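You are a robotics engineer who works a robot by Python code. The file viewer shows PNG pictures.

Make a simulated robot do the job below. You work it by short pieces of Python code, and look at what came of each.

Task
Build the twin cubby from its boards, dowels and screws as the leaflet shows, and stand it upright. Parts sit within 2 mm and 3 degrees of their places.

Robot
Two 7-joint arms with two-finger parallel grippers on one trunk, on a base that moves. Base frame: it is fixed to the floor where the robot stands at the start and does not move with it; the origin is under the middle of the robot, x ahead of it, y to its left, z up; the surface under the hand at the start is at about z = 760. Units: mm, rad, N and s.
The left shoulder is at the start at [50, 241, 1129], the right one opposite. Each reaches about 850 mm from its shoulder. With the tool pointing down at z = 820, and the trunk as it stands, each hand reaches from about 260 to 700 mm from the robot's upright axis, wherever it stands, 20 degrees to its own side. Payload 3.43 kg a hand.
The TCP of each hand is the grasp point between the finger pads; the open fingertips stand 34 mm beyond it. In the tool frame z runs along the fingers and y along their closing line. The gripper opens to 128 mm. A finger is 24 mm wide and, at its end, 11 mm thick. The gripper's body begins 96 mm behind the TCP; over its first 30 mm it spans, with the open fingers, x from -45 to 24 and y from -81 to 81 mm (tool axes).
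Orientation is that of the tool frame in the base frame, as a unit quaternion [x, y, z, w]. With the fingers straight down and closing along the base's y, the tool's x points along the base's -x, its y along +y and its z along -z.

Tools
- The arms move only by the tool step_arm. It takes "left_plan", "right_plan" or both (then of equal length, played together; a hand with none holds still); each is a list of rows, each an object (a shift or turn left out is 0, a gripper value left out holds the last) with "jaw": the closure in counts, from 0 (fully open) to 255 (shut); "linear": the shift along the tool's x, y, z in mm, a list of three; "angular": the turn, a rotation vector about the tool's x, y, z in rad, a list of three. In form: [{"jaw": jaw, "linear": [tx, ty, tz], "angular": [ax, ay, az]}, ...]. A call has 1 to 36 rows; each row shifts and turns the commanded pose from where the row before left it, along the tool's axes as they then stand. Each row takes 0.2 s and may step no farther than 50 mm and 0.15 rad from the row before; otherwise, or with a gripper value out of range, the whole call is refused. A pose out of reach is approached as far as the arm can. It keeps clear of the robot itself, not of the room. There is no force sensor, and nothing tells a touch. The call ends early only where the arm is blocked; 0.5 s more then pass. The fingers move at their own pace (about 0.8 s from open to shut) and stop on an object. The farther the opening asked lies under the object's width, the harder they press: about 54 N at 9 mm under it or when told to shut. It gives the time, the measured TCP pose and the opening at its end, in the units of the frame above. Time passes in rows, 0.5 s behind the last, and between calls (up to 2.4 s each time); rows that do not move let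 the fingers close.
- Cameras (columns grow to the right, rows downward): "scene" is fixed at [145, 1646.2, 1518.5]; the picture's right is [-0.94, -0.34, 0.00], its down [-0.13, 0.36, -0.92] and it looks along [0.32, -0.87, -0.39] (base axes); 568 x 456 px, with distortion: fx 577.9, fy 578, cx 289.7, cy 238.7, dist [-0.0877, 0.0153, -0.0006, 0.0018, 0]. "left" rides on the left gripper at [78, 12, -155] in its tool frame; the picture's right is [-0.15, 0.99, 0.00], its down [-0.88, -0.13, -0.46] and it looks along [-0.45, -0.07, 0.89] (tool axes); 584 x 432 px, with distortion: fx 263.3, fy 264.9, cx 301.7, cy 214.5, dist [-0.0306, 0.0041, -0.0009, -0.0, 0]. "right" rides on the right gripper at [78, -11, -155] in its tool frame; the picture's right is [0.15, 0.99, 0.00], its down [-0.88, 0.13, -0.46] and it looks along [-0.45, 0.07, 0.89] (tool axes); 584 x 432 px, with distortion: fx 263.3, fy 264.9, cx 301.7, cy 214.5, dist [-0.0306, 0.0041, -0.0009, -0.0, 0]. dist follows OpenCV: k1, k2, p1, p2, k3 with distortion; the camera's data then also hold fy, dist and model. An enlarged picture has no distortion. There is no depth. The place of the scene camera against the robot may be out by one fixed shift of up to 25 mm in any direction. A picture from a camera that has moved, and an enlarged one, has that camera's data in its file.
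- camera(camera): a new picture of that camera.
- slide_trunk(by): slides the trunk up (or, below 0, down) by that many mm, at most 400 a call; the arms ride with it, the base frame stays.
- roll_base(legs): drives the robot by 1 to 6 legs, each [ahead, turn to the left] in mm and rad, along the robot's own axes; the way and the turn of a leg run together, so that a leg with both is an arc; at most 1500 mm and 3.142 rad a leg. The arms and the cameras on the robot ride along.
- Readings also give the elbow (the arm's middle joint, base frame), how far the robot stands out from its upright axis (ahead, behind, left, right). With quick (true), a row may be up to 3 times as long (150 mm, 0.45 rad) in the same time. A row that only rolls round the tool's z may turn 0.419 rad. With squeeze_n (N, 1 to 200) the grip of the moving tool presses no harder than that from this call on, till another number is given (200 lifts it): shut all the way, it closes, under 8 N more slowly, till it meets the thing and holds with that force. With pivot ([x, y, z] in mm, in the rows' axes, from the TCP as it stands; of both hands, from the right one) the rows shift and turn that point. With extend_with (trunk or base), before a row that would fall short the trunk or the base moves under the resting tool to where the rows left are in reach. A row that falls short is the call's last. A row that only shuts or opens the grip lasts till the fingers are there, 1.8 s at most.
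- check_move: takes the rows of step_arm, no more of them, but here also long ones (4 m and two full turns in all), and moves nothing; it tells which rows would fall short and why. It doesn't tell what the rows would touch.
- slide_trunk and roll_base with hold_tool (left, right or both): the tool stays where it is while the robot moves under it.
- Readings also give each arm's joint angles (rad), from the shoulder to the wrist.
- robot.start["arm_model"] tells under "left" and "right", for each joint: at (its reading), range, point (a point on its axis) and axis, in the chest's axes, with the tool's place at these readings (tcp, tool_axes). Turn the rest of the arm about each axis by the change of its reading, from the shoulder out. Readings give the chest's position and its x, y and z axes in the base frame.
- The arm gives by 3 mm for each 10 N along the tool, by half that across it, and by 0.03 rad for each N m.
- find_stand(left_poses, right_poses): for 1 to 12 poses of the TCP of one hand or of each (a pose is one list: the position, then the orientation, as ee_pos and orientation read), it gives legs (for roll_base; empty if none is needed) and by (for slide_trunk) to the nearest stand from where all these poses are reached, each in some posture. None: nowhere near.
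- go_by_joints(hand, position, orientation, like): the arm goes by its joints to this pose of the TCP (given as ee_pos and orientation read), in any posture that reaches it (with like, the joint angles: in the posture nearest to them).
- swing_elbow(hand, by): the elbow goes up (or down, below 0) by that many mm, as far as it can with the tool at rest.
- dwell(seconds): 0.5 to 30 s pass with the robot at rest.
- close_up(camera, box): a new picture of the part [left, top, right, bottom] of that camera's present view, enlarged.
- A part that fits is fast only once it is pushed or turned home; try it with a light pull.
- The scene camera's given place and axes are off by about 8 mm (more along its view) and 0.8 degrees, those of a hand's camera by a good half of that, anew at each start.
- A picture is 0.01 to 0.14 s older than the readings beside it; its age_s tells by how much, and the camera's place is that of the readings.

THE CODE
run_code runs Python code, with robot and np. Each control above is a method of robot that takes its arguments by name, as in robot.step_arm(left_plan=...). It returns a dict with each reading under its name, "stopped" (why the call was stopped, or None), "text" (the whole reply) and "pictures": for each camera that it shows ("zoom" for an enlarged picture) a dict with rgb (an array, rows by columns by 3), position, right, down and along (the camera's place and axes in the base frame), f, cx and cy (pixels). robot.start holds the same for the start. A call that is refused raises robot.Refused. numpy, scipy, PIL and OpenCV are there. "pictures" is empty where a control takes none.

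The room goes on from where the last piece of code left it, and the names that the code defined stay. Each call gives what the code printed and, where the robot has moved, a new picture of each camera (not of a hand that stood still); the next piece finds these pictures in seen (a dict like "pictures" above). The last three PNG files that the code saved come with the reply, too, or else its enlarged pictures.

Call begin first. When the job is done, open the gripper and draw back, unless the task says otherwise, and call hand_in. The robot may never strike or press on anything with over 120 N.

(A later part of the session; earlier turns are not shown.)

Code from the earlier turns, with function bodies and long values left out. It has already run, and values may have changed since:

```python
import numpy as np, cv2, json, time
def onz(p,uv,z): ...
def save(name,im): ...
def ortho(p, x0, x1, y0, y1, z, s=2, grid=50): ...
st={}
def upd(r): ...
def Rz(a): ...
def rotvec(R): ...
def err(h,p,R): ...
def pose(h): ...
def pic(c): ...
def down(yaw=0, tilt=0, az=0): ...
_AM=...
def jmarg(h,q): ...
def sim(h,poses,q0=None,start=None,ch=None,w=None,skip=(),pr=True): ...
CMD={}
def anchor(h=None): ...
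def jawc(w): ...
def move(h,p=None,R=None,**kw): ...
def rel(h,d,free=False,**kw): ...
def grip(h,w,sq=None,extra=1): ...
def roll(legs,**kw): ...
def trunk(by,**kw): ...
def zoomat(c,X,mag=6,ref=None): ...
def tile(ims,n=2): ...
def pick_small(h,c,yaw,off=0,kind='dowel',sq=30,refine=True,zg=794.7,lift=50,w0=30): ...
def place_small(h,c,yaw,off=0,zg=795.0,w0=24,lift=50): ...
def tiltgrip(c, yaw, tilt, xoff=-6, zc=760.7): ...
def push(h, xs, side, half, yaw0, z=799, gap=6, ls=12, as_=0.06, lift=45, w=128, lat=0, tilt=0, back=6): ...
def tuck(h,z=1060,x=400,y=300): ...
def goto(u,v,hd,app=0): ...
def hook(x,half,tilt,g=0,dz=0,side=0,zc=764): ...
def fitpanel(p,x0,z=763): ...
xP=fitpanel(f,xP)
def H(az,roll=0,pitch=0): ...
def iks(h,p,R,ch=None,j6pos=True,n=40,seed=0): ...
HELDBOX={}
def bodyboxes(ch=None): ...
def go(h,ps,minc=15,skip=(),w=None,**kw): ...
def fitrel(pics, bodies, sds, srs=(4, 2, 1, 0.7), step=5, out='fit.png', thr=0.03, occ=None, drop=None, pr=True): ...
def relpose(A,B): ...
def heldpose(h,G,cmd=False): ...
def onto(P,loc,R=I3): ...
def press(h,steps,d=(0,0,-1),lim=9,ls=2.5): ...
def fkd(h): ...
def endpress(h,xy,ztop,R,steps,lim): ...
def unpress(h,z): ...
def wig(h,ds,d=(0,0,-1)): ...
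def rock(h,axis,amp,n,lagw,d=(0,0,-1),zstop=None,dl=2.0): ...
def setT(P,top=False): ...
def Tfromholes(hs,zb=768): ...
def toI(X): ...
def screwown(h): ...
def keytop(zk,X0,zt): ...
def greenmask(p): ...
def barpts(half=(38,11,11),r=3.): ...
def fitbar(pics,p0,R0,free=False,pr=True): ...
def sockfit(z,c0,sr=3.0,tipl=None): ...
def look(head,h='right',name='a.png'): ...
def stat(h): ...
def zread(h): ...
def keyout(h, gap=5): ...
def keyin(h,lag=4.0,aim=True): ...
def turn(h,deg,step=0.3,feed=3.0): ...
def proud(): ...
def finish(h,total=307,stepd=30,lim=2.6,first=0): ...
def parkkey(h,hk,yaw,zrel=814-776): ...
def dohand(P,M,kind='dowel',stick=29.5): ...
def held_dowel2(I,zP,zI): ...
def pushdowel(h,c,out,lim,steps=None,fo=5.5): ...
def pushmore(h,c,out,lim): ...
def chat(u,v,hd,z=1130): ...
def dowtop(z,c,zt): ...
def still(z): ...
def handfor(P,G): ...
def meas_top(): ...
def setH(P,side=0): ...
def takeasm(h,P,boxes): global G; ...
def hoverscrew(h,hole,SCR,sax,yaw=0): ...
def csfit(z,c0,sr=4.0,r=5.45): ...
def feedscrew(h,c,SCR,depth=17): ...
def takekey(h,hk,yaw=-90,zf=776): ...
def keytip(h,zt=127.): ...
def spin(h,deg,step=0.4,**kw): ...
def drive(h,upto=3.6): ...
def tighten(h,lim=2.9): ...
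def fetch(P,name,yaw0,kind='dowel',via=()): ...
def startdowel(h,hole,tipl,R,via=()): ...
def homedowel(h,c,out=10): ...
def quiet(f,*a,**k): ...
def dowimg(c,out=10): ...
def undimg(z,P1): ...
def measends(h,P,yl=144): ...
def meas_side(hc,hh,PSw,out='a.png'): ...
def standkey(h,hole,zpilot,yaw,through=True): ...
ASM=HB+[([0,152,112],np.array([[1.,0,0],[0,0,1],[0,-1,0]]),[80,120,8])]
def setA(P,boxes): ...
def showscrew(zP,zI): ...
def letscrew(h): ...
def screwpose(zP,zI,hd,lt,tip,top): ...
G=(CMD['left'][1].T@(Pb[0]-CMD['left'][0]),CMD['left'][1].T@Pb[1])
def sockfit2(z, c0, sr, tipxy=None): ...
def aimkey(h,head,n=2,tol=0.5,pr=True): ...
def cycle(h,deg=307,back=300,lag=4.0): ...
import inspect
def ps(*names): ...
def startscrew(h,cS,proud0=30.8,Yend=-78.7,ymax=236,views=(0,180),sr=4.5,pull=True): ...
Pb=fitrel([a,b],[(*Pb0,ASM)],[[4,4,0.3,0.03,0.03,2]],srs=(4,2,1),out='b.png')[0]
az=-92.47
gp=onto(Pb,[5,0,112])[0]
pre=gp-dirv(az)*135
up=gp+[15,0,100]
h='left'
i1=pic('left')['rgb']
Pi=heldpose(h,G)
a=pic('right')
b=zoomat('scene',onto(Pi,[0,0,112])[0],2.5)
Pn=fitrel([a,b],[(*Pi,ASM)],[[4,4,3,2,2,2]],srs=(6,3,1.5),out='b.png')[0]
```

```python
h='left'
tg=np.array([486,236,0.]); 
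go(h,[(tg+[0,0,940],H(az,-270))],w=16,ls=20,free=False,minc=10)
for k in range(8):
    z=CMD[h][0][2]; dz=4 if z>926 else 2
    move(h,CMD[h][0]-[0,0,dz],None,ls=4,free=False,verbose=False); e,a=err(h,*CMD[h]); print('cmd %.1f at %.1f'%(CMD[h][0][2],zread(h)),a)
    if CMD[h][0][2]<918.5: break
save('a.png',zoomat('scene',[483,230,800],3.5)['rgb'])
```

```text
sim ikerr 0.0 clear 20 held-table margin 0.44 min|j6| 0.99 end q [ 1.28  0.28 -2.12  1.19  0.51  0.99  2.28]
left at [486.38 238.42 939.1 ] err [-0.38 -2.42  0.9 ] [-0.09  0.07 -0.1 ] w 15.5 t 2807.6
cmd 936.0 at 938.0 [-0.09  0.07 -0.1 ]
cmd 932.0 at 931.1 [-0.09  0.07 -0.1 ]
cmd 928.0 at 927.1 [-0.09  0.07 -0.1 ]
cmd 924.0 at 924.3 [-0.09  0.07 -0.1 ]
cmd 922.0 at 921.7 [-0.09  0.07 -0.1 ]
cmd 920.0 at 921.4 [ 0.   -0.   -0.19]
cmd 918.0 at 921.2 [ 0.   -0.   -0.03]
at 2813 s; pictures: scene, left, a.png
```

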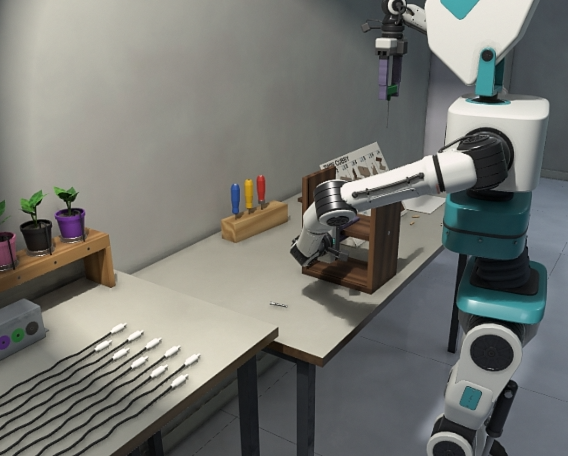

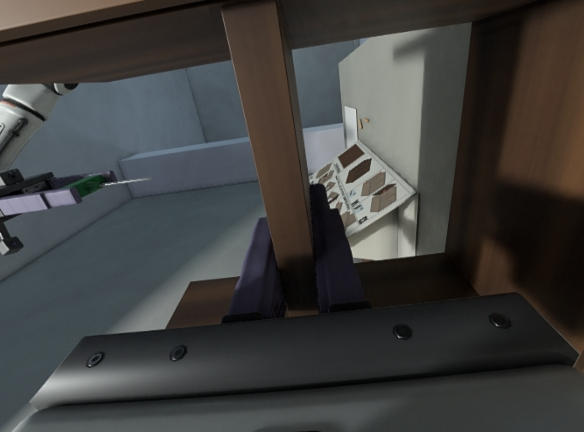

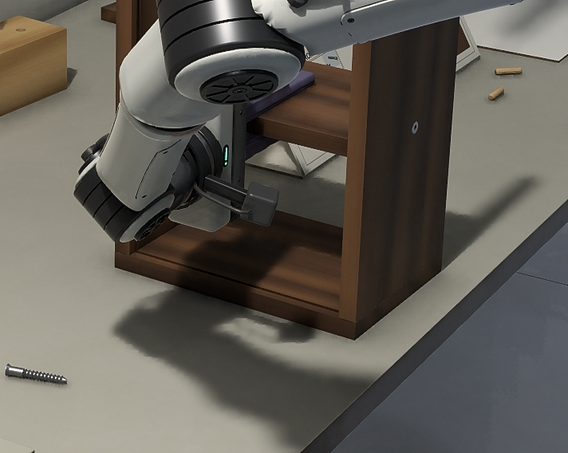

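```python
h='left'
move(h,CMD[h][0]+[0,0,2.5],None,ls=4,free=False,verbose=False)
Pi=heldpose(h,G); grip(h,50,200,2); HELDBOX[h]=[]; anchor(h)
p,R=CMD[h]; move(h,p-R[:,2]*135,None,ls=20,verbose=False)
upd(robot.dwell(seconds=0.6))
RDN=np.array([[0,0,-1],[1,0,0],[0,-1,0]],float)   # x->+v, y->-z, z->-u
P0=(np.r_[Pi[0][:2],920],Rz(-2.2)@RDN)
a=pic('right'); b=zoomat('scene',onto(P0,[0,0,112])[0],2.5)
Pb=fitrel([a,b],[(*P0,ASM)],[[4,4,0.3,.03,.03,2]],srs=(6,3,1.5),out='b.png')[0]; print(Pb[0],np.degrees(rotvec(Pb[1]@RDN.T)),onto(Pb,[0,0,112])[0])
setA(Pb,ASM); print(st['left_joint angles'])
ps('down','ik','iks','gj','go' )
```

```text
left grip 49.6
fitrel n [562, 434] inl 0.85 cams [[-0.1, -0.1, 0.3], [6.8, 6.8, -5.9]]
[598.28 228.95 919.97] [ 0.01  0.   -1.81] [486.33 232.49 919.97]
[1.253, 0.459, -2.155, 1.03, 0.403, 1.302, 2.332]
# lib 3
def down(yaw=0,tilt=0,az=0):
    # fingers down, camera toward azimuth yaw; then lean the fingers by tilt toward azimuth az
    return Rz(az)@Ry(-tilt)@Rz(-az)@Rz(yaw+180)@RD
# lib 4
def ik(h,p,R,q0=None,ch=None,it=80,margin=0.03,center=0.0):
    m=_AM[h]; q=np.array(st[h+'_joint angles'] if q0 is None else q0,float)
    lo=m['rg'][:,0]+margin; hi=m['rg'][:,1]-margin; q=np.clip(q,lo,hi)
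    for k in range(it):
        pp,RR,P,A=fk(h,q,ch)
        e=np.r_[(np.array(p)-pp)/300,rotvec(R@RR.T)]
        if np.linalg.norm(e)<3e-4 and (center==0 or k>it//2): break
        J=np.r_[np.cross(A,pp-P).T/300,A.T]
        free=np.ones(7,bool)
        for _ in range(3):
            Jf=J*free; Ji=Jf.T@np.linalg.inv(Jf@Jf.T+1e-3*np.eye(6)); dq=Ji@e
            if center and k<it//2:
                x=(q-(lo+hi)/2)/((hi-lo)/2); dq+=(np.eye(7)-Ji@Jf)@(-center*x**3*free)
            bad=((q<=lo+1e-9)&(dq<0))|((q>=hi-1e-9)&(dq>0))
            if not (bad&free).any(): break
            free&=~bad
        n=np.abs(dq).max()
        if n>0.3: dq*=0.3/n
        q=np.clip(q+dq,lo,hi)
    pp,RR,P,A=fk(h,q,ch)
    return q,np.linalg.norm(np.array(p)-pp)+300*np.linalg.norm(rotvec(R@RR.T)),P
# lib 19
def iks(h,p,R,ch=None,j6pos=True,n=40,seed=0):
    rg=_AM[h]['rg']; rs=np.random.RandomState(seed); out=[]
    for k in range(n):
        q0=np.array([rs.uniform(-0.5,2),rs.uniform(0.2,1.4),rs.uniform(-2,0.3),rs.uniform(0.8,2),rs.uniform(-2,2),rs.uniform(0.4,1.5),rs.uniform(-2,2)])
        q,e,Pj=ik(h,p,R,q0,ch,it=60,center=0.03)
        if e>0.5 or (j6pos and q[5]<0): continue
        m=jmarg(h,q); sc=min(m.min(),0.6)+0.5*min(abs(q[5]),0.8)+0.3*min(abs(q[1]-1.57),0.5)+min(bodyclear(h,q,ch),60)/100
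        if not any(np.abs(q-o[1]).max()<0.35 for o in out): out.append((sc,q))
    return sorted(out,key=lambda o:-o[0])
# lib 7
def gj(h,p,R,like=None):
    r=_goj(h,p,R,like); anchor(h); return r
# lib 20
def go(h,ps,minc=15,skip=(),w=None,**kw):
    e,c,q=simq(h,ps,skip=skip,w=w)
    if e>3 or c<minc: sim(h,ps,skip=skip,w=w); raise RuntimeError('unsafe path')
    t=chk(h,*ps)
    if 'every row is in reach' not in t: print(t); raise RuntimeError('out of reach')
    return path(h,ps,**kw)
at 2818 s; pictures: scene, left, b.png
```

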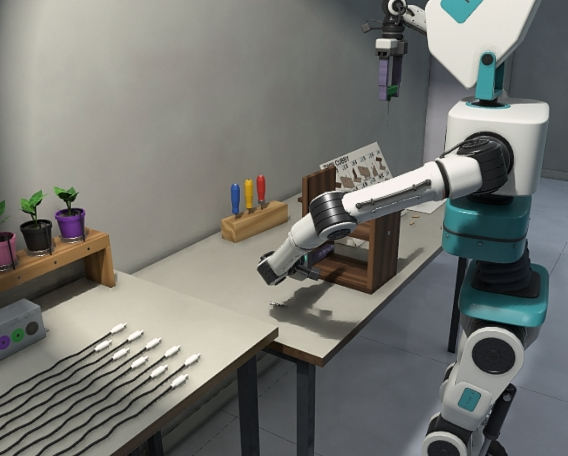

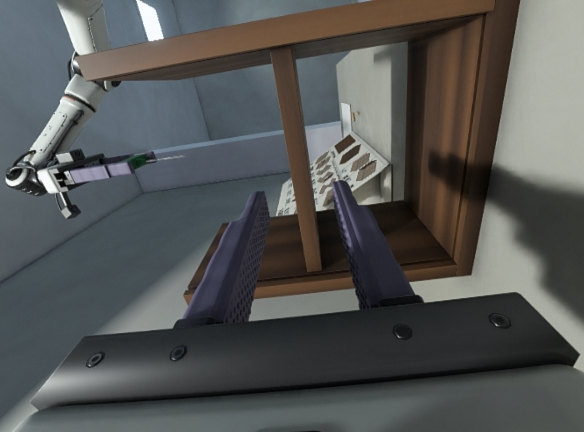

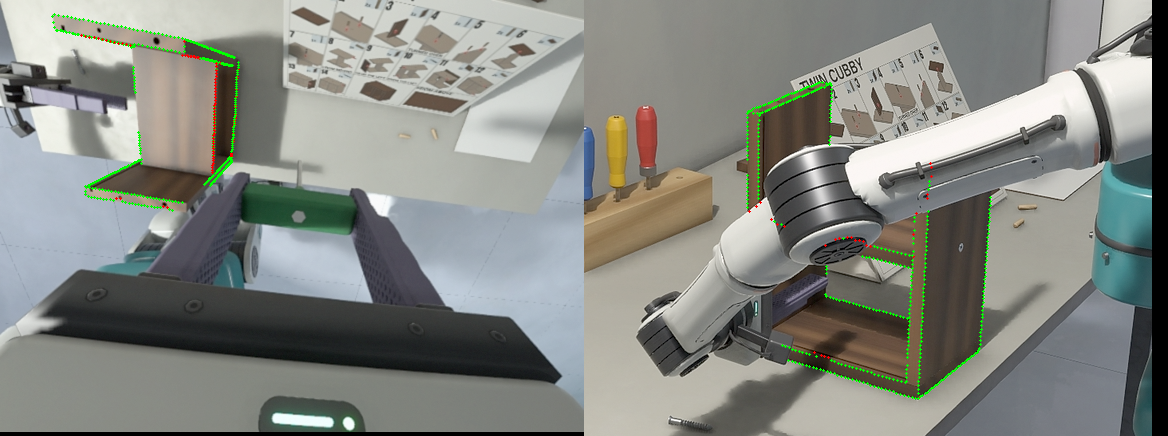

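```python
h='left'; yw=-91.8
p0=CMD[h][0]; C=onto(Pb,[0,0,112])[0]
g1=onto(Pb,[-5,-144+28,224])[0]; print(g1)
ps1=[(p0+[0,30,80],H(az,-180)),(p0+[0,40,140],H(az,-90,10)),([450,420,1130],H(az,-20,45)),([420,330,1170],down(yw)),(np.r_[g1[:2],1150],down(yw))]
r=sim(h,ps1,w=50)
r2=sim(h,[(g1,down(yw))],q0=r[-1][2],start=ps1[-1],w=50,skip=('top',))
arc=[(C*[1,1,0]+Rz(a)@((g1-C)*[1,1,0])+[0,0,g1[2]+22],down(yw+a)) for a in range(0,181,15)]
r3=sim(h,arc,q0=r2[-1][2],start=(g1,down(yw)),w=16,skip=('top','bottom','div','sideL'))
```

```text
[ 374.23  231.01 1035.97]
0 [ 491.  402. 1000.] ikerr 0.0 clear 45 div q [ 0.99  0.7  -1.36  1.27 -0.27  1.23  1.27] elb [ 230.  731. 1092.]
1 [ 491.  412. 1060.] ikerr 0.0 clear 87 top q [ 0.96  0.75 -1.02  1.46 -0.65  1.23  0.11] elb [ 217.  743. 1095.]
2 [ 450.  420. 1130.] ikerr 0.0 clear 88 top q [ 1.4   0.83 -1.11  1.78 -1.03  1.39 -0.47] elb [ 235.  762. 1195.]
3 [ 420.  330. 1170.] ikerr 0.0 clear 69 top q [ 2.02  0.23 -1.5   1.64 -1.12  1.7  -0.32] elb [ 318.  609. 1358.]
4 [ 374.  231. 1150.] ikerr 0.0 clear 55 top q [ 2.09 -0.04 -1.54  1.6  -1.05  1.56 -0.14] elb [ 324.  527. 1378.]
0 [ 374.  231. 1036.] ikerr 0.0 clear 74 div q [ 1.93 -0.06 -1.72  1.73 -1.24  1.36 -0.06] elb [ 347.  525. 1329.]
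0 [ 374.  231. 1058.] ikerr 0.0 clear 107 other hand q [ 1.96 -0.05 -1.68  1.71 -1.2   1.4  -0.07] elb [ 344.  527. 1338.]
1 [ 378.  202. 1058.] ikerr 0.0 clear 74 other hand q [ 1.97 -0.14 -1.69  1.61 -1.18  1.4   0.18] elb [ 344.  497. 1339.]
2 [ 390.  175. 1058.] ikerr 0.0 clear 52 other hand q [ 1.96 -0.24 -1.69  1.47 -1.16  1.41  0.39] elb [ 342.  469. 1335.]
3 [ 408.  152. 1058.] ikerr 0.0 clear 25 other hand q [ 1.95 -0.32 -1.7   1.31 -1.16  1.43  0.59] elb [ 340.  443. 1327.]
4 [ 432.  135. 1058.] ikerr 9.1 clear 7 other hand q [ 1.75 -0.37 -1.52  1.16 -1.41  1.61  0.82] elb [ 351.  431. 1276.]
5 [ 459.  124. 1058.] ikerr 59.1 clear 14 other hand q [ 1.73 -0.37 -1.5   1.03 -1.46  1.62  1.04] elb [ 352.  431. 1268.]
6 [ 488.  120. 1058.] ikerr 77.6 clear 17 other hand q [ 1.72 -0.37 -1.52  0.94 -1.46  1.6   1.23] elb [ 352.  431. 1267.]
7 [ 517.  125. 1058.] ikerr 80.1 clear 20 other hand q [ 1.71 -0.37 -1.53  0.87 -1.46  1.59  1.41] elb [ 353.  431. 1265.]
8 [ 544.  136. 1058.] ikerr 76.2 clear 31 other hand q [ 1.71 -0.37 -1.54  0.8  -1.46  1.58  1.58] elb [ 353.  431. 1264.]
9 [ 567.  154. 1058.] ikerr 79.9 clear 49 other hand q [ 1.69 -0.37 -1.5   0.7  -1.52  1.61  1.76] elb [ 354.  431. 1258.]
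10 [ 584.  178. 1058.] ikerr 70.6 clear 67 other hand q [ 1.69 -0.37 -1.5   0.64 -1.52  1.61  1.93] elb [ 354.  431. 1258.]
11 [ 595.  205. 1058.] ikerr 51.8 clear 90 other hand q [ 1.68 -0.37 -1.49  0.58 -1.55  1.64  2.11] elb [ 354.  431. 1257.]
12 [ 598.  234. 1058.] ikerr 32.4 clear 118 other hand q [ 1.72 -0.37 -1.57  0.54 -1.46  1.63  2.28] elb [ 353.  431. 1264.]
at 2818 s; pictures: none, as the robot has not moved
```

```python
h='left'
go(h,ps1[:3]+[([420,380,1190],down(yw))],w=50,verbose=False)
spin(h,90); 
roll([[0,-19]])
print(CMD)
C=onto(Pb,[0,0,112])[0]
st1=[(np.r_[g1[:2],1150],down(yw+180))]
r=sim(h,[(CMD[h][0],down(40))]+st1,w=50)
r2=sim(h,[(g1,down(yw+180))],q0=r[-1][2],start=st1[-1],w=50,skip=('top',))
arc=[(C*[1,1,0]+Rz(-a)@((g1-C)*[1,1,0])+[0,0,g1[2]+22],down(yw+180-a)) for a in range(0,181,15)]
r3=sim(h,arc,q0=r2[-1][2],start=(g1,down(yw+180)),w=16,skip=('top','bottom','div','sideL'))
```

```text
sim ikerr 0.0 clear 45 div margin 0.24 min|j6| 1.23 end q [ 2.04  0.36 -1.48  1.68 -1.1   1.76 -0.4 ]
base [ 46.98 263.47  -8.62] None
{'left': (array([ 438.67,  249.89, 1189.7 ]), array([[ 0.93, -0.36,  0.  ],
       [-0.36, -0.93,  0.01],
       [-0.  , -0.01, -1.  ]])), 'right': (array([ 384.91, -142.44, 1290.7 ]), array([[ 0.94, -0.33, -0.  ],
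       [-0.33, -0.94, -0.  ],
       [-0.  ,  0.  , -1.  ]]))}
0 [ 439.  250. 1190.] ikerr 0.0 clear 95 top q [ 2.27  0.34 -1.76  1.66 -0.92  1.58  2.11] elb [ 376.  544. 1412.]
1 [ 374.  231. 1150.] ikerr 0.0 clear 55 top q [ 2.53  0.21 -2.02  1.88 -0.68  1.23  2.97] elb [ 322.  515. 1470.]
0 [ 374.  231. 1036.] ikerr 0.0 clear 74 div q [ 2.49  0.03 -2.26  2.01 -0.71  0.83  2.97] elb [ 329.  459. 1462.]
0 [ 374.  231. 1058.] ikerr 0.0 clear 227 other hand q [ 2.52  0.06 -2.23  2.   -0.68  0.9   2.95] elb [ 323.  470. 1469.]
1 [ 378.  260. 1058.] ikerr 0.0 clear 242 other hand q [ 2.47  0.2  -2.2   2.07 -0.82  0.96  2.75] elb [ 339.  511. 1456.]
2 [ 389.  287. 1058.] ikerr 0.0 clear 264 table q [ 2.37  0.36 -2.13  2.11 -0.98  1.07  2.54] elb [ 360.  555. 1427.]
3 [ 406.  311. 1058.] ikerr 0.0 clear 264 table q [ 2.23  0.51 -2.03  2.11 -1.11  1.22  2.29] elb [ 377.  595. 1389.]
4 [ 429.  329. 1058.] ikerr 0.0 clear 264 table q [ 2.11  0.61 -1.92  2.07 -1.2   1.35  1.98] elb [ 387.  621. 1353.]
5 [ 456.  340. 1058.] ikerr 0.0 clear 264 table q [ 2.    0.66 -1.84  2.   -1.26  1.44  1.65] elb [ 393.  633. 1326.]
6 [ 485.  345. 1058.] ikerr 0.0 clear 264 table q [ 1.93  0.66 -1.77  1.9  -1.3   1.5   1.31] elb [ 399.  632. 1309.]
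7 [ 514.  341. 1058.] ikerr 0.0 clear 264 table q [ 1.87  0.63 -1.73  1.78 -1.33  1.54  0.98] elb [ 407.  622. 1298.]
8 [ 541.  330. 1058.] ikerr 0.0 clear 264 table q [ 1.84  0.57 -1.71  1.64 -1.35  1.56  0.65] elb [ 417.  604. 1292.]
9 [ 565.  313. 1058.] ikerr 0.0 clear 264 table q [ 1.81  0.49 -1.7   1.5  -1.36  1.57  0.34] elb [ 426.  579. 1289.]
10 [ 583.  290. 1058.] ikerr 0.0 clear 252 leaflet q [ 1.8   0.39 -1.69  1.37 -1.36  1.58  0.04] elb [ 433.  550. 1287.]
11 [ 594.  263. 1058.] ikerr 0.0 clear 228 leaflet q [ 1.79  0.29 -1.69  1.24 -1.36  1.58 -0.25] elb [ 437.  519. 1286.]
12 [ 598.  234. 1058.] ikerr 0.0 clear 205 leaflet q [ 1.78  0.19 -1.69  1.12 -1.35  1.59 -0.53] elb [ 439.  488. 1284.]
at 2832 s; pictures: scene, right, left
```

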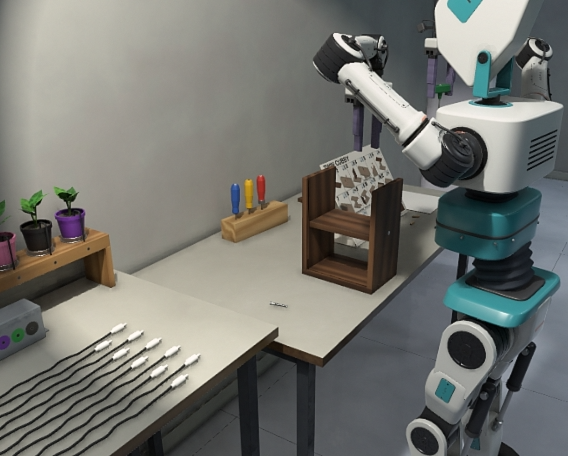

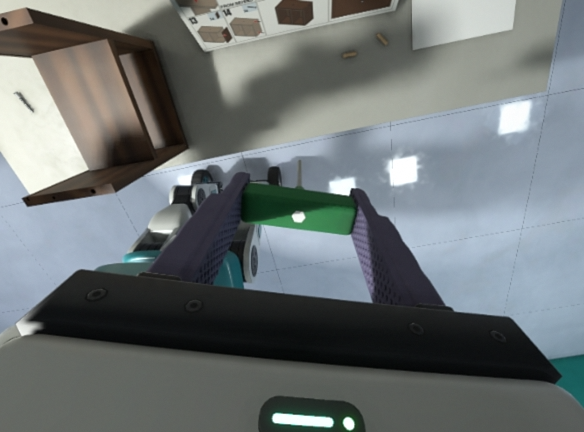

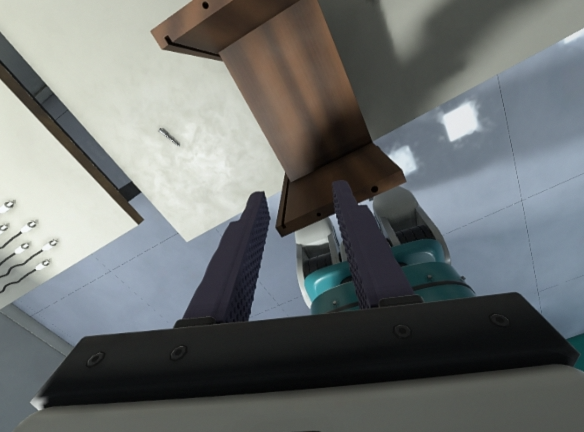

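```python
h='left'
go(h,[(np.r_[g1[:2],1150],down(yw))],w=50,verbose=False)
upd(robot.dwell(seconds=0.6))
a=pic('left'); b=zoomat('scene',onto(Pb,[0,0,112])[0],2.5)
Pb=fitrel([a,b],[(*Pb,ASM)],[[4,4,0.3,.03,.03,2]],srs=(5,3,1.5),out='b.png')[0]; yw=np.degrees(rotvec(Pb[1]@RDN.T))[2]-90; print(Pb[0],yw)
setA(Pb,ASM); g1=onto(Pb,[-3,-144+35,224])[0]; print(g1)
r2=sim(h,[(g1,down(yw))],w=50,skip=('top',))
g2=np.array([595,229,g1[2]])
line=[(g1+(g2-g1)*a/180+[0,0,32],down(yw+a)) for a in range(0,181,30)]
r3=sim(h,line,q0=r2[-1][2],start=(g1,down(yw)),w=16,skip=('top','bottom','div','sideL'))
```

```text
sim ikerr 0.0 clear 55 top margin 0.41 min|j6| 1.59 end q [ 2.07  0.31 -1.54  1.88 -1.06  1.59  0.13]
fitrel n [562, 691] inl 0.85 cams [[-0.0, -0.0, 0.2], [6.5, 6.3, -6.3]]
[597.86 228.09 919.95] -91.8088417216889
[ 373.87  232.14 1028.92]
0 [ 374.  232. 1029.] ikerr 0.0 clear 67 div q [ 1.91  0.3  -1.75  2.02 -1.3   1.37  0.22] elb [ 427.  523. 1320.]
0 [ 374.  232. 1061.] ikerr 0.0 clear 208 other hand q [ 1.96  0.31 -1.69  2.   -1.23  1.43  0.19] elb [ 422.  527. 1334.]
1 [ 411.  232. 1061.] ikerr 0.0 clear 203 other hand q [ 1.95  0.32 -1.72  1.89 -1.23  1.43  0.6 ] elb [ 423.  530. 1332.]
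2 [ 448.  231. 1061.] ikerr 0.0 clear 216 other hand q [ 1.94  0.32 -1.75  1.77 -1.24  1.45  1.  ] elb [ 424.  529. 1327.]
3 [ 484.  231. 1061.] ikerr 0.0 clear 239 other hand q [ 1.92  0.3  -1.77  1.64 -1.24  1.46  1.41] elb [ 427.  525. 1322.]
4 [ 521.  230. 1061.] ikerr 0.0 clear 237 leaflet q [ 1.9   0.27 -1.79  1.49 -1.24  1.48  1.81] elb [ 429.  515. 1318.]
5 [ 558.  230. 1061.] ikerr 0.0 clear 212 leaflet q [ 1.89  0.23 -1.81  1.32 -1.23  1.49  2.21] elb [ 431.  501. 1313.]
6 [ 595.  229. 1061.] ikerr 0.0 clear 202 leaflet q [ 1.87  0.16 -1.84  1.12 -1.21  1.51  2.6 ] elb [ 432.  482. 1308.]
at 2835 s; pictures: scene, left, b.png
```

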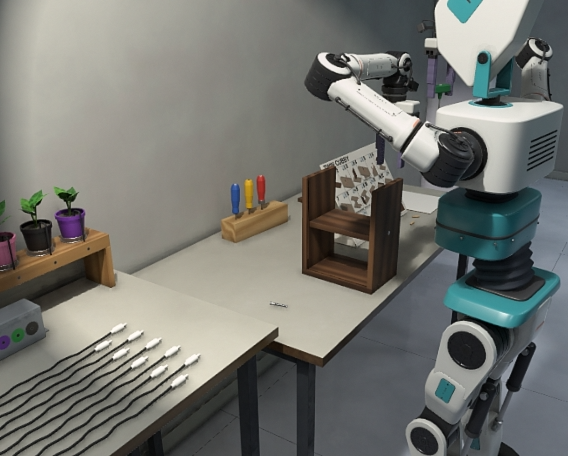

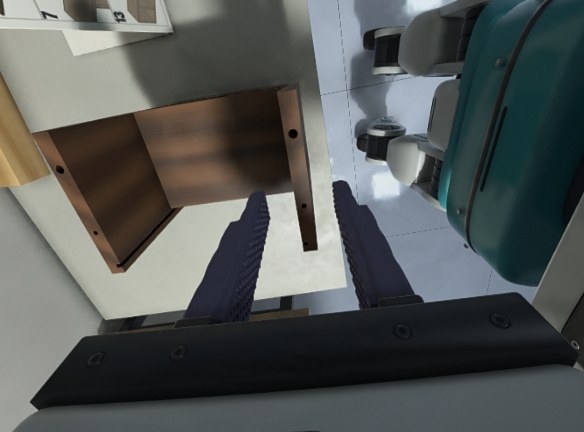

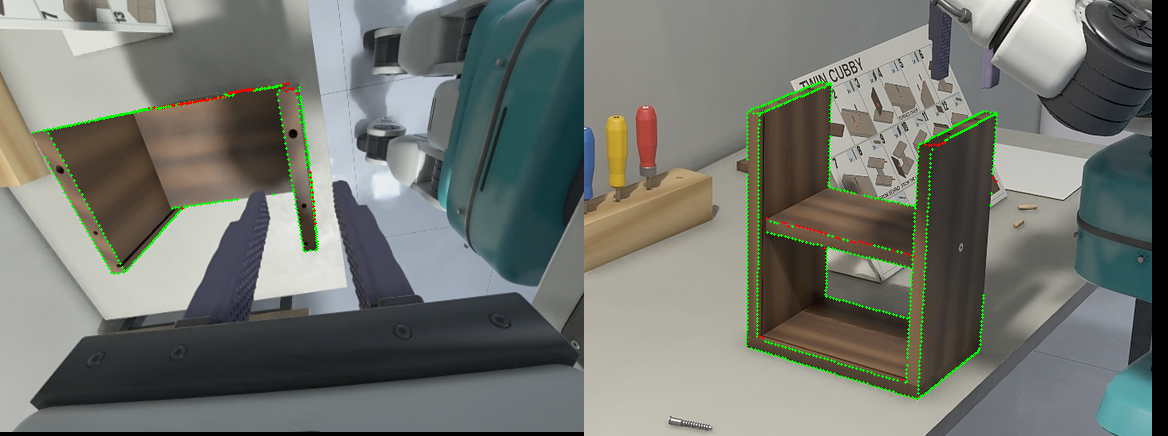

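```python
h='left'
g1=onto(Pb,[-3,-144+42,224])[0]
go(h,[(g1+[0,0,85],down(yw)),(g1,down(yw))],w=50,skip=('top',),ls=20)
grip(h,0,200,2); takeasm(h,Pb,ASM)
for k in range(3):
    rel(h,[0,0,10],ls=4)
upd(robot.dwell(seconds=1.0))
Pi=heldpose(h,G); b=zoomat('scene',onto(Pi,[0,0,112])[0],2.5); a=pic('left')
Pn=fitrel([a,b],[(*Pi,ASM)],[[4,4,4,2,2,2]],srs=(6,3,1.5),out='b.png')[0]; print(Pn[0], relpose(Pi,Pn), [onto(Pn,[0,160,z])[0][2].round(1) for z in (-8,232)])
```

```text
sim ikerr 0.0 clear 60 div margin 0.49 min|j6| 1.36 end q [ 1.9   0.29 -1.76  2.02 -1.32  1.36  0.22]
left at [ 372.95  232.01 1021.8 ] err [0.92 0.14 0.12] [0.07 0.09 0.15] w 49.6 t 2836.8
left grip 16.0
left at [ 373.7   232.71 1028.4 ] err [-0.22 -0.63  3.47] [-0.14 -1.27 -0.07] w 16.0 t 2839.0
left at [ 373.85  232.54 1035.3 ] err [-0.37 -0.46  6.57] [-0.38 -3.58  0.18] w 16.0 t 2839.8
left at [ 372.15  232.73 1050.8 ] err [ 1.33 -0.65  1.07] [-0.07 -0.45 -0.33] w 16.0 t 2841.4
fitrel n [327, 625] inl 0.87 cams [[-0.0, -0.0, -0.0], [4.4, 3.5, -2.6]]
[595.3  229.46 947.57] (array([-0.1 , -1.21,  0.17]), array([-0.21, -0.1 , -0.  ])) [np.float64(787.5), np.float64(788.9)]
at 2843 s; pictures: scene, left, b.png
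```

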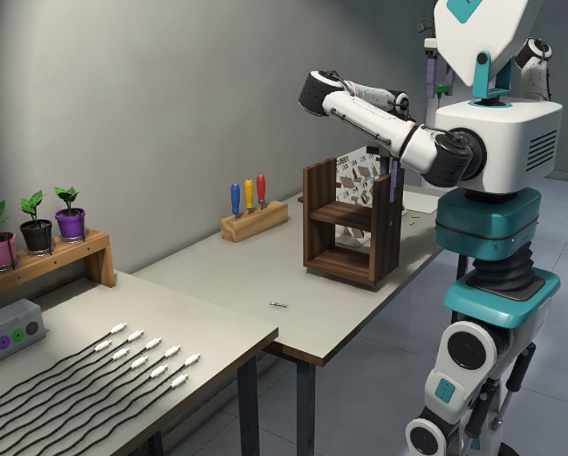

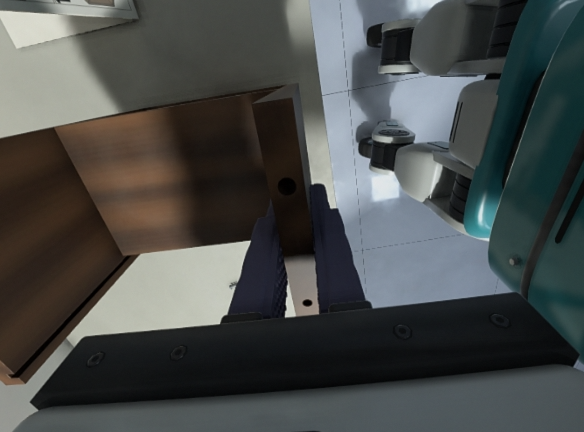

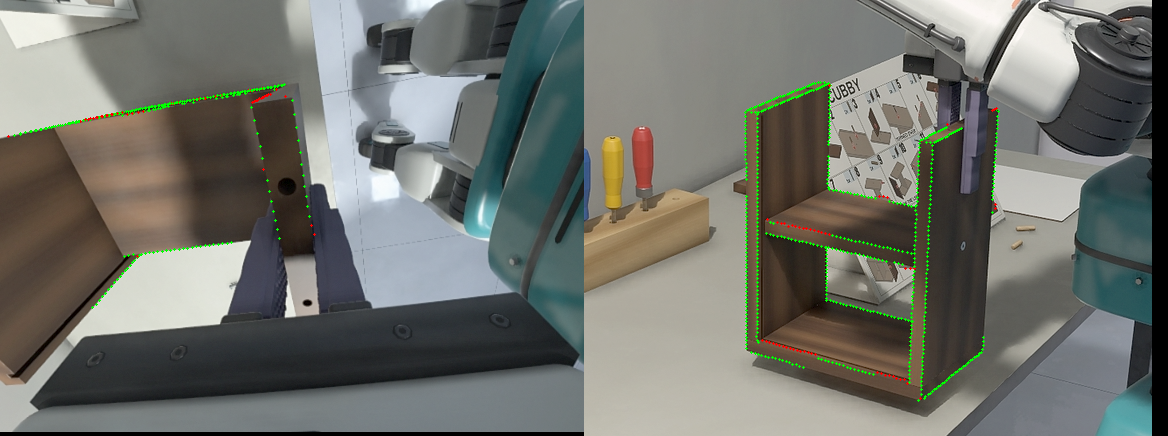

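```python
h='left'
pA=CMD[h][0].copy(); g2=np.array([594,255,pA[2]])
line=[(pA+(g2-pA)*a/180,down(yw+a*(181.8/180))) for a in range(30,181,30)]
go(h,line,w=16,as_=0.06,ls=15,free=False,minc=15)
upd(robot.dwell(seconds=0.6))
Pi=heldpose(h,G); b=zoomat('scene',onto(Pi,[0,0,112])[0],2.5); a=pic('left')
Pn=fitrel([a,b],[(*Pi,ASM)],[[4,4,4,2,2,2]],srs=(6,3,1.5),out='b.png')[0]; print(Pn[0], relpose(Pi,Pn), [onto(Pn,[0,160,z])[0][2].round(1) for z in (-8,232)])
```

```text
sim ikerr 0.0 clear 27 held-table margin 0.36 min|j6| 1.40 end q [ 1.86  0.25 -1.84  1.23 -1.24  1.49  2.64]
left at [ 594.7   257.98 1052.  ] err [-0.7  -2.98 -0.13] [-0.05 -0.25 -0.25] w 16.0 t 2855.5
fitrel n [357, 623] inl 0.86 cams [[-0.1, -0.0, 0.0], [6.9, 4.6, -2.7]]
[369.79 252.71 949.77] (array([ 0.08,  0.32, -0.28]), array([ 0.09, -0.02,  0.42])) [np.float64(789.8), np.float64(789.7)]
at 2856 s; pictures: scene, left, b.png
```

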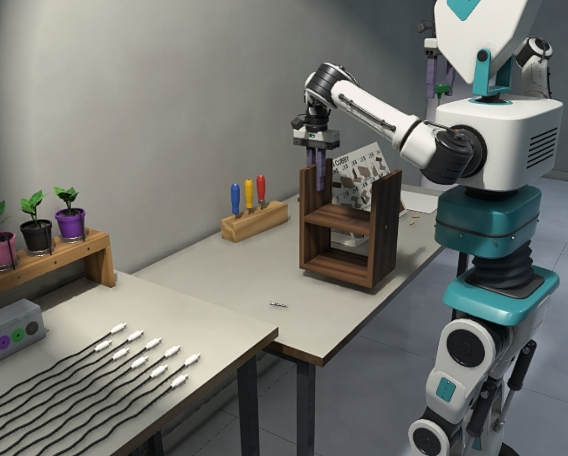

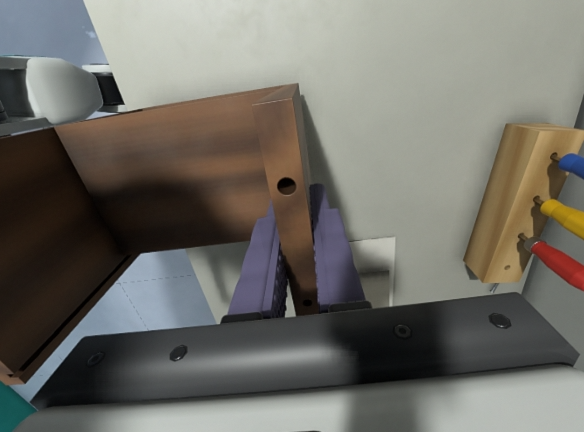

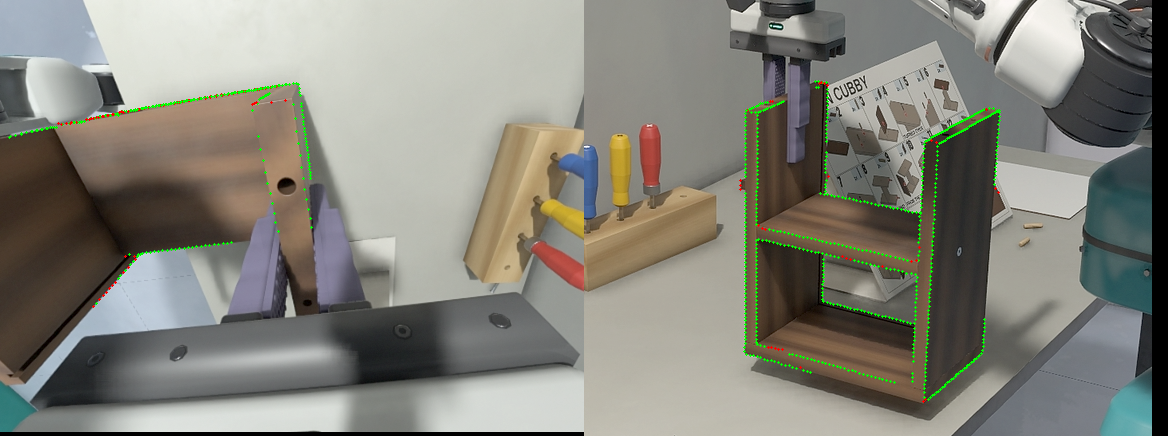

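```python
h='left'
rel(h,[0,0,-22],ls=8,verbose=False)
for k in range(8):
    move(h,CMD[h][0]-[0,0,2],None,ls=3,free=False,verbose=False); e,a=err(h,*CMD[h]); print('cmd %.1f at %.1f'%(CMD[h][0][2],zread(h)),a)
    if CMD[h][0][2]<1019.5: break
move(h,CMD[h][0]+[0,0,1.5],None,ls=3,free=False,verbose=False)
Pi=heldpose(h,G); grip(h,50,200,2); HELDBOX[h]=[]; anchor(h)
rel(h,[0,0,110],free=True,ls=25,verbose=False)
go(h,[([500,265,1200],down(90))],w=50,verbose=False)
upd(robot.dwell(seconds=0.6))
RUP=np.array([[0,0,1],[-1,0,0],[0,-1,0]],float)   # x->-v, y->-z, z->+u
P0=(np.r_[Pi[0][:2],920],RUP)
a=pic('left'); b=zoomat('scene',onto(P0,[0,0,112])[0],2.5)
Pb=fitrel([a,b],[(*P0,ASM)],[[4,4,0.3,.03,.03,2]],srs=(6,3,1.5),out='b.png')[0]; print(Pb[0],np.degrees(rotvec(Pb[1]@RUP.T)),onto(Pb,[0,0,112])[0])
setA(Pb,ASM); ps('takekey','keytip','fitbar','push','hook','sweep') if False else None
```

```text
cmd 1027.9 at 1028.0 [ 0.18 -0.14 -0.34]
cmd 1025.9 at 1026.6 [ 0.18 -0.14 -0.34]
cmd 1023.9 at 1023.9 [ 0.09 -0.07 -0.34]
cmd 1021.9 at 1023.1 [ 0.18 -0.14 -0.25]
cmd 1019.9 at 1023.0 [ 0.18 -0.14 -0.34]
left at [ 594.25  256.53 1023.  ] err [-0.25 -1.53 -5.13] [ 0.18 -0.14 -0.34] w 16.0 t 2861.7
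cmd 1017.9 at 1023.0 [ 0.18 -0.14 -0.34]
left grip 49.8
sim ikerr 0.0 clear 262 leaflet margin 0.26 min|j6| 1.56 end q [ 2.31  0.31 -1.94  1.47 -0.87  1.56  2.75]
fitrel n [486, 688] inl 0.86 cams [[-0.1, -0.1, -0.6], [6.6, 5.7, -5.4]]
[369.59 252.53 920.1 ] [ 0.01 -0.    0.41] [481.59 253.32 920.1 ]
at 2867 s; pictures: scene, left, b.png
```

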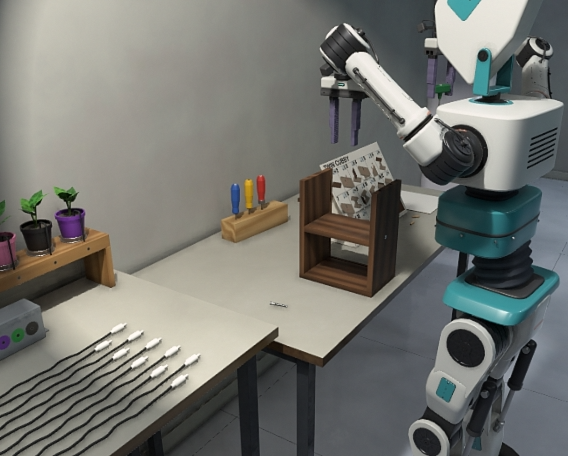

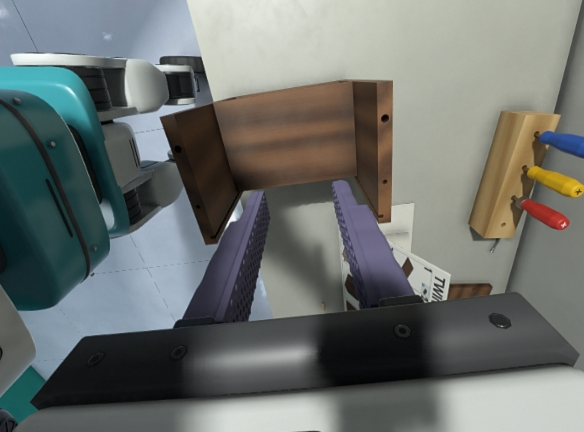

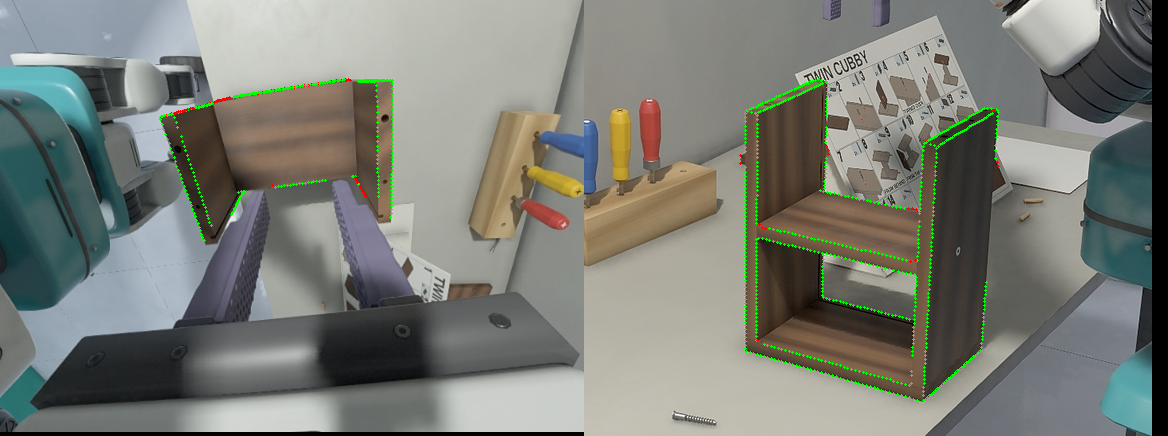

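```python
ps('chat','tuck','sweep','RB','bl','jmarg')
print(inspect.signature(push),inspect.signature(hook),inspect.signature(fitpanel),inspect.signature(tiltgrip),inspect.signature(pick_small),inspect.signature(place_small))
print(_AM['left']['rg'])
for b in [(40,60,0),(0,60,0),(40,-40,0),(40,160,-10),(-40,0,0)]:
    ch=chat(*b,1225)
    for t in (0,15,30):
        out=[]
        for z in (1320,1015):
            s=iks('left',np.array([482,183,z]),down(0,t,0),ch,n=8)
            out.append('none' if not s else 'm %.2f q %s'%(jmarg('left',s[0][1]).min(),s[0][1].round(1)))
        print(b,t,out)
```

```text
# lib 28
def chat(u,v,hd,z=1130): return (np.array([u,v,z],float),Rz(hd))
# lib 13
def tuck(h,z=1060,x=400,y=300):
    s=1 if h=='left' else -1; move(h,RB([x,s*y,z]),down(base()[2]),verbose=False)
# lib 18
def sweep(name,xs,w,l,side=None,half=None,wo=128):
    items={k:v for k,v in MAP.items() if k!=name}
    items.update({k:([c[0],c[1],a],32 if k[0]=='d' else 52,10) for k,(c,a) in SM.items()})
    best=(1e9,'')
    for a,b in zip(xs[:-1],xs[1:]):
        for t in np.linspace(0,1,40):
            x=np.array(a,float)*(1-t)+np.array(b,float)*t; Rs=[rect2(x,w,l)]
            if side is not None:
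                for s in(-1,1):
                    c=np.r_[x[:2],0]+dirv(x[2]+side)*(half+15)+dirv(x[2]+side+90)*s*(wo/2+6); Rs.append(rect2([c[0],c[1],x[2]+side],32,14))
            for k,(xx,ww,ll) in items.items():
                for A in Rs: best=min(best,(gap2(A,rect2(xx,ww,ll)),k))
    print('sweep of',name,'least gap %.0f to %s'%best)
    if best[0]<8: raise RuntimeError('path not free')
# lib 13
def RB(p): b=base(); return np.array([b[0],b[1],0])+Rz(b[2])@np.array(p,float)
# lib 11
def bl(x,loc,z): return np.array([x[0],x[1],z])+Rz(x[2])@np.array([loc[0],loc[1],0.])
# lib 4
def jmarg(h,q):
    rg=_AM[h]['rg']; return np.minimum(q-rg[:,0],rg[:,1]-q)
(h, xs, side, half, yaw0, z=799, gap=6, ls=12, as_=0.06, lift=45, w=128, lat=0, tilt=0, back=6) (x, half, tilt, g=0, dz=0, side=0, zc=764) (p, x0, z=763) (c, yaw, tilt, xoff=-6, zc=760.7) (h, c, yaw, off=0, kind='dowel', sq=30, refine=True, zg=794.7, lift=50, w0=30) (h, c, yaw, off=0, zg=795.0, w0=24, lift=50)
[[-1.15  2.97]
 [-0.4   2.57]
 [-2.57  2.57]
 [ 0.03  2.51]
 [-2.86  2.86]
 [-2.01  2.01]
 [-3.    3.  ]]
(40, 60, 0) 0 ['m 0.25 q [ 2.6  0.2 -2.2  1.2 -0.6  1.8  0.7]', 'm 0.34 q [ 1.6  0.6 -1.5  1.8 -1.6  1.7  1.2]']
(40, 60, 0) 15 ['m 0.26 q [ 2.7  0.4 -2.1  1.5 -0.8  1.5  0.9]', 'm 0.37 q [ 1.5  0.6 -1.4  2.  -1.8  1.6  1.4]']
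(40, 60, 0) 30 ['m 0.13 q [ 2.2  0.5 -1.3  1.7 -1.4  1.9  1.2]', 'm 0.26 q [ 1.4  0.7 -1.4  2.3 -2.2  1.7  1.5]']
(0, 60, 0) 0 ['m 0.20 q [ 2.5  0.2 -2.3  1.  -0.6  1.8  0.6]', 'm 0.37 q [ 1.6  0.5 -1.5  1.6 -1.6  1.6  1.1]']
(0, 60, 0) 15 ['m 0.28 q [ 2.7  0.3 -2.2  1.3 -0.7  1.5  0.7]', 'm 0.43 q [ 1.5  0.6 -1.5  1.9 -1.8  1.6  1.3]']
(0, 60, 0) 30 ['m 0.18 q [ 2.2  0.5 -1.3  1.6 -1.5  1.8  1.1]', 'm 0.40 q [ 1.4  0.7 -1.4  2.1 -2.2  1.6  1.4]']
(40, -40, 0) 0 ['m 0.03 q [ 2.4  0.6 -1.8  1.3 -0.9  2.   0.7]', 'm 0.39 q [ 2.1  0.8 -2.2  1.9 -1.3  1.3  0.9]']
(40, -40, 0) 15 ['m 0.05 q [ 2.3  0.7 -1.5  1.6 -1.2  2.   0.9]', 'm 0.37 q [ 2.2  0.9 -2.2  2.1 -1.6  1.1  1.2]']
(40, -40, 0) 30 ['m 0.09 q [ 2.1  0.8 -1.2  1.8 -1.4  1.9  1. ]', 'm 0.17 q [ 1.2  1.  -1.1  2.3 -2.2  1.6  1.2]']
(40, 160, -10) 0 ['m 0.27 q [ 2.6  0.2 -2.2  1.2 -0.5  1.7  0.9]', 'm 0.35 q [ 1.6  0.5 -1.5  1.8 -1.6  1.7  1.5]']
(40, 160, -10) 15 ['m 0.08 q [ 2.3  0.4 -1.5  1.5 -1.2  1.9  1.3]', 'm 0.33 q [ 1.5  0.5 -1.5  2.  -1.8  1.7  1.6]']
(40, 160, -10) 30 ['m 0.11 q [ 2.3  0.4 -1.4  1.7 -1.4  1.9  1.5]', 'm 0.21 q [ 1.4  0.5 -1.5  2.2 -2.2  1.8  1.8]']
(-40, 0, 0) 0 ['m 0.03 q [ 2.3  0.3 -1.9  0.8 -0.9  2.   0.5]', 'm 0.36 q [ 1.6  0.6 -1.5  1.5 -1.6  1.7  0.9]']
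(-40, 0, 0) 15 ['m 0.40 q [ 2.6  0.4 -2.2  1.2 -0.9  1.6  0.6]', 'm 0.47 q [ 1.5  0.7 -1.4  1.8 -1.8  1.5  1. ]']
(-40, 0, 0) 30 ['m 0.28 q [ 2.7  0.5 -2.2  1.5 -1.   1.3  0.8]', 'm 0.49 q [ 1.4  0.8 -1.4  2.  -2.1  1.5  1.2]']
at 2867 s; pictures: none, as the robot has not moved
```

```python
spin('left',-90)
roll([[-300,0]])
trunk(-90)
tuck('left',1100); tuck('right',1130)
goto(0,-700,0,app=250)
print(pose('left')[0],pose('right')[0],st['stands out'])
go('left',[([520,-520,1050],down(0))],w=50,verbose=False)
upd(robot.dwell(seconds=0.6)); p=pic('left'); xP=fitpanel(p,xP); print(xP)
```

```text
base [-252.04  309.43   -8.45] None
chest 1137.6 None
base [-247.03  307.2   -89.52] None
base [-248.74 -697.04  -89.86] None
base [-244.21 -700.63    0.03] None
base [  -5.31 -701.03    0.38] None
[ 394.28 -397.43 1098.3 ] [ 395.78 -997.65 1130.4 ] [499.0, 280.0, 563.0, 556.0]
sim ikerr 0.0 clear 188 leaflet margin 0.31 min|j6| 1.69 end q [ 1.96  0.53 -1.72  1.35 -1.25  1.69  0.81]
panel [ 629.21 -522.1     0.61  300.11  219.36] [(180, 25), (90, 19), (270, 16)] rms 0.10
[ 629.21 -522.1     0.61  300.11  219.36]
at 2898 s; pictures: scene, right, left
```

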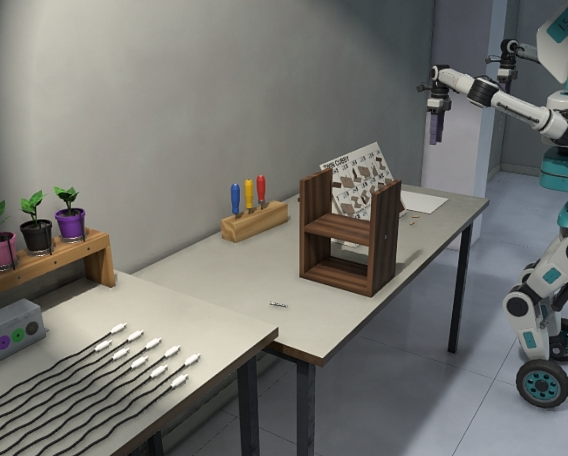

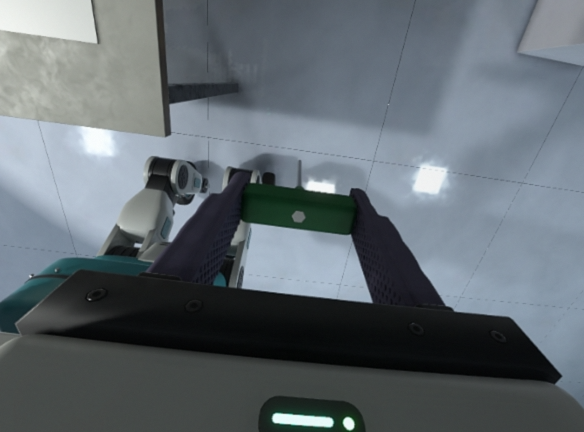

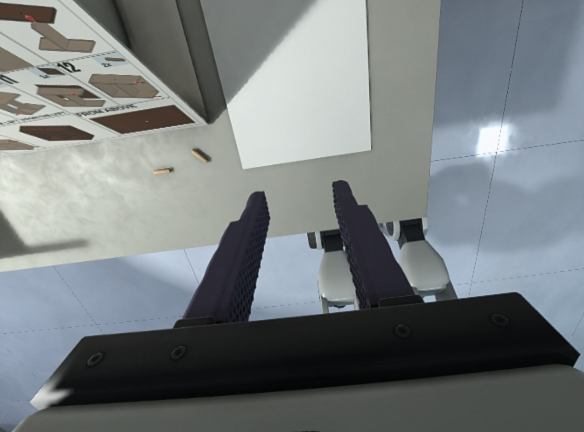

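```python
h='left'
c=np.array([615,-522,0.])
go(h,[(c+[0,0,900],down(0)),(c+[0,0,812],down(0))],jaw=jawc(120),w=120,minc=10,verbose=False)
o=press(h,[7,4,3,2,2,2],lim=3.2)
rel(h,[-40,-2,0],ls=5)
upd(robot.dwell(seconds=0.5)); p=pic('left'); x=fitpanel(p,xP-[38,2,0,0,0]); print(x)
```

```text
sim ikerr 0.0 clear 18 table margin 0.52 min|j6| 1.37 end q [ 1.47  0.25 -1.74  0.76 -1.5   1.37  0.5 ]
at 804.4 lag -0.5 side [ 0.98 -0.8   0.  ] ang [ 0.01 -0.06 -0.08] w 119.6
at 801.7 lag 0.8 side [-0.62  0.24  0.  ] ang [ 0.01 -0.06 -0.08] w 119.6
at 798.8 lag 0.9 side [-0.11  0.26  0.  ] ang [ 0.01 -0.06 -0.08] w 119.6
at 796.6 lag 0.7 side [-0.64 -1.32  0.  ] ang [-0.01  0.06 -0.08] w 119.6
at 796.6 lag 2.7 side [-0.64 -1.32  0.  ] ang [-0.01  0.06 -0.08] w 119.6
at 796.6 lag 4.7 side [-0.64 -1.32  0.  ] ang [-0.01  0.06 -0.08] w 119.6
left at [ 577.69 -524.25  797.2 ] err [-2.77 -0.06 -5.25] [0.05 0.53 0.03] w 119.6 t 2905.6
panel [ 591.21 -524.78    0.44  300.11  219.69] [(90, 12), (270, 11)] rms 0.04
[ 591.21 -524.78    0.44  300.11  219.69]
at 2906 s; pictures: scene, left
```

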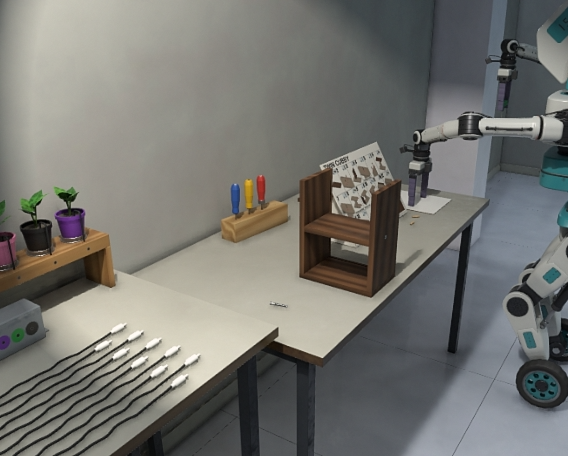

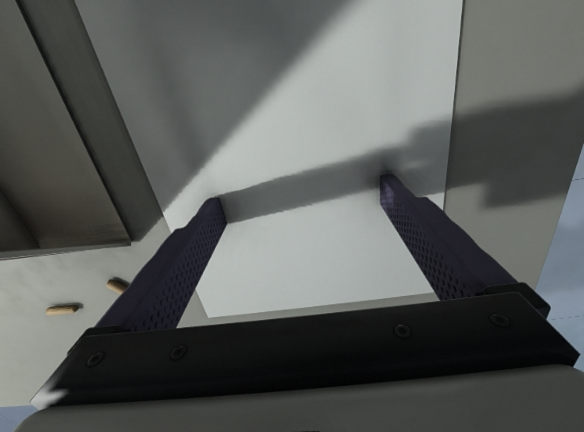

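```python
p=seen['left']; p=pic('left')
print(onz(p,[208,318],763), onz(p,[410,301],763))
save('a.png',ortho(p,380,760,-680,-360,763,2,50))
```

```text
[ 464.44 -416.02  763.  ] [ 459.   -614.47  763.  ]
at 2906 s; pictures: a.png
```

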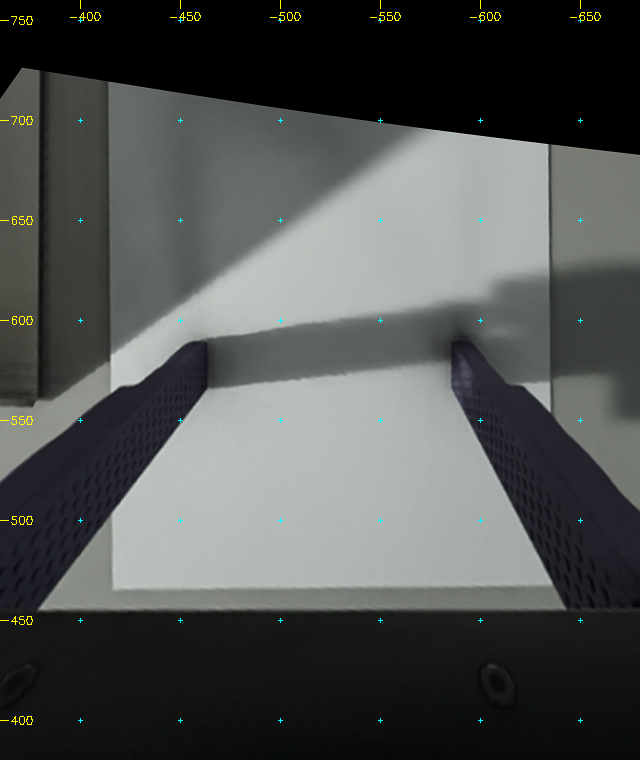

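```python
h='left'
rel(h,[0,0,12],ls=6,verbose=False); anchor(h); rel(h,[0,0,60],free=True,verbose=False)
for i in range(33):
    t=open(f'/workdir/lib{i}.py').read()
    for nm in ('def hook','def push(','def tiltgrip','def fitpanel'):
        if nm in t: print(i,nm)
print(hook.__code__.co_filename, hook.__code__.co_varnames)
xP=np.array([615.5,-524.8,0.44,299,219])
for t in (0,15,25):
    print(t,hook(xP,149.5,t,g=6,zc=760.7))
```

```text
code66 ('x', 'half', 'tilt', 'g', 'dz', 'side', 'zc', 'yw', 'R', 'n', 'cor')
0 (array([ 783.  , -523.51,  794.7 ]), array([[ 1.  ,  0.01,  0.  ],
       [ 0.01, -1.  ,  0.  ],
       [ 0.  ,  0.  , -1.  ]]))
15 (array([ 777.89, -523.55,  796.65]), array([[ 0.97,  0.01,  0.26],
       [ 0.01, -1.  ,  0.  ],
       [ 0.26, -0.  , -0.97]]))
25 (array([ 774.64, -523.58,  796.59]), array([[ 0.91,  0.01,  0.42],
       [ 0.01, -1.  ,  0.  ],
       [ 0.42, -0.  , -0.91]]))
at 2908 s; pictures: scene, left
```

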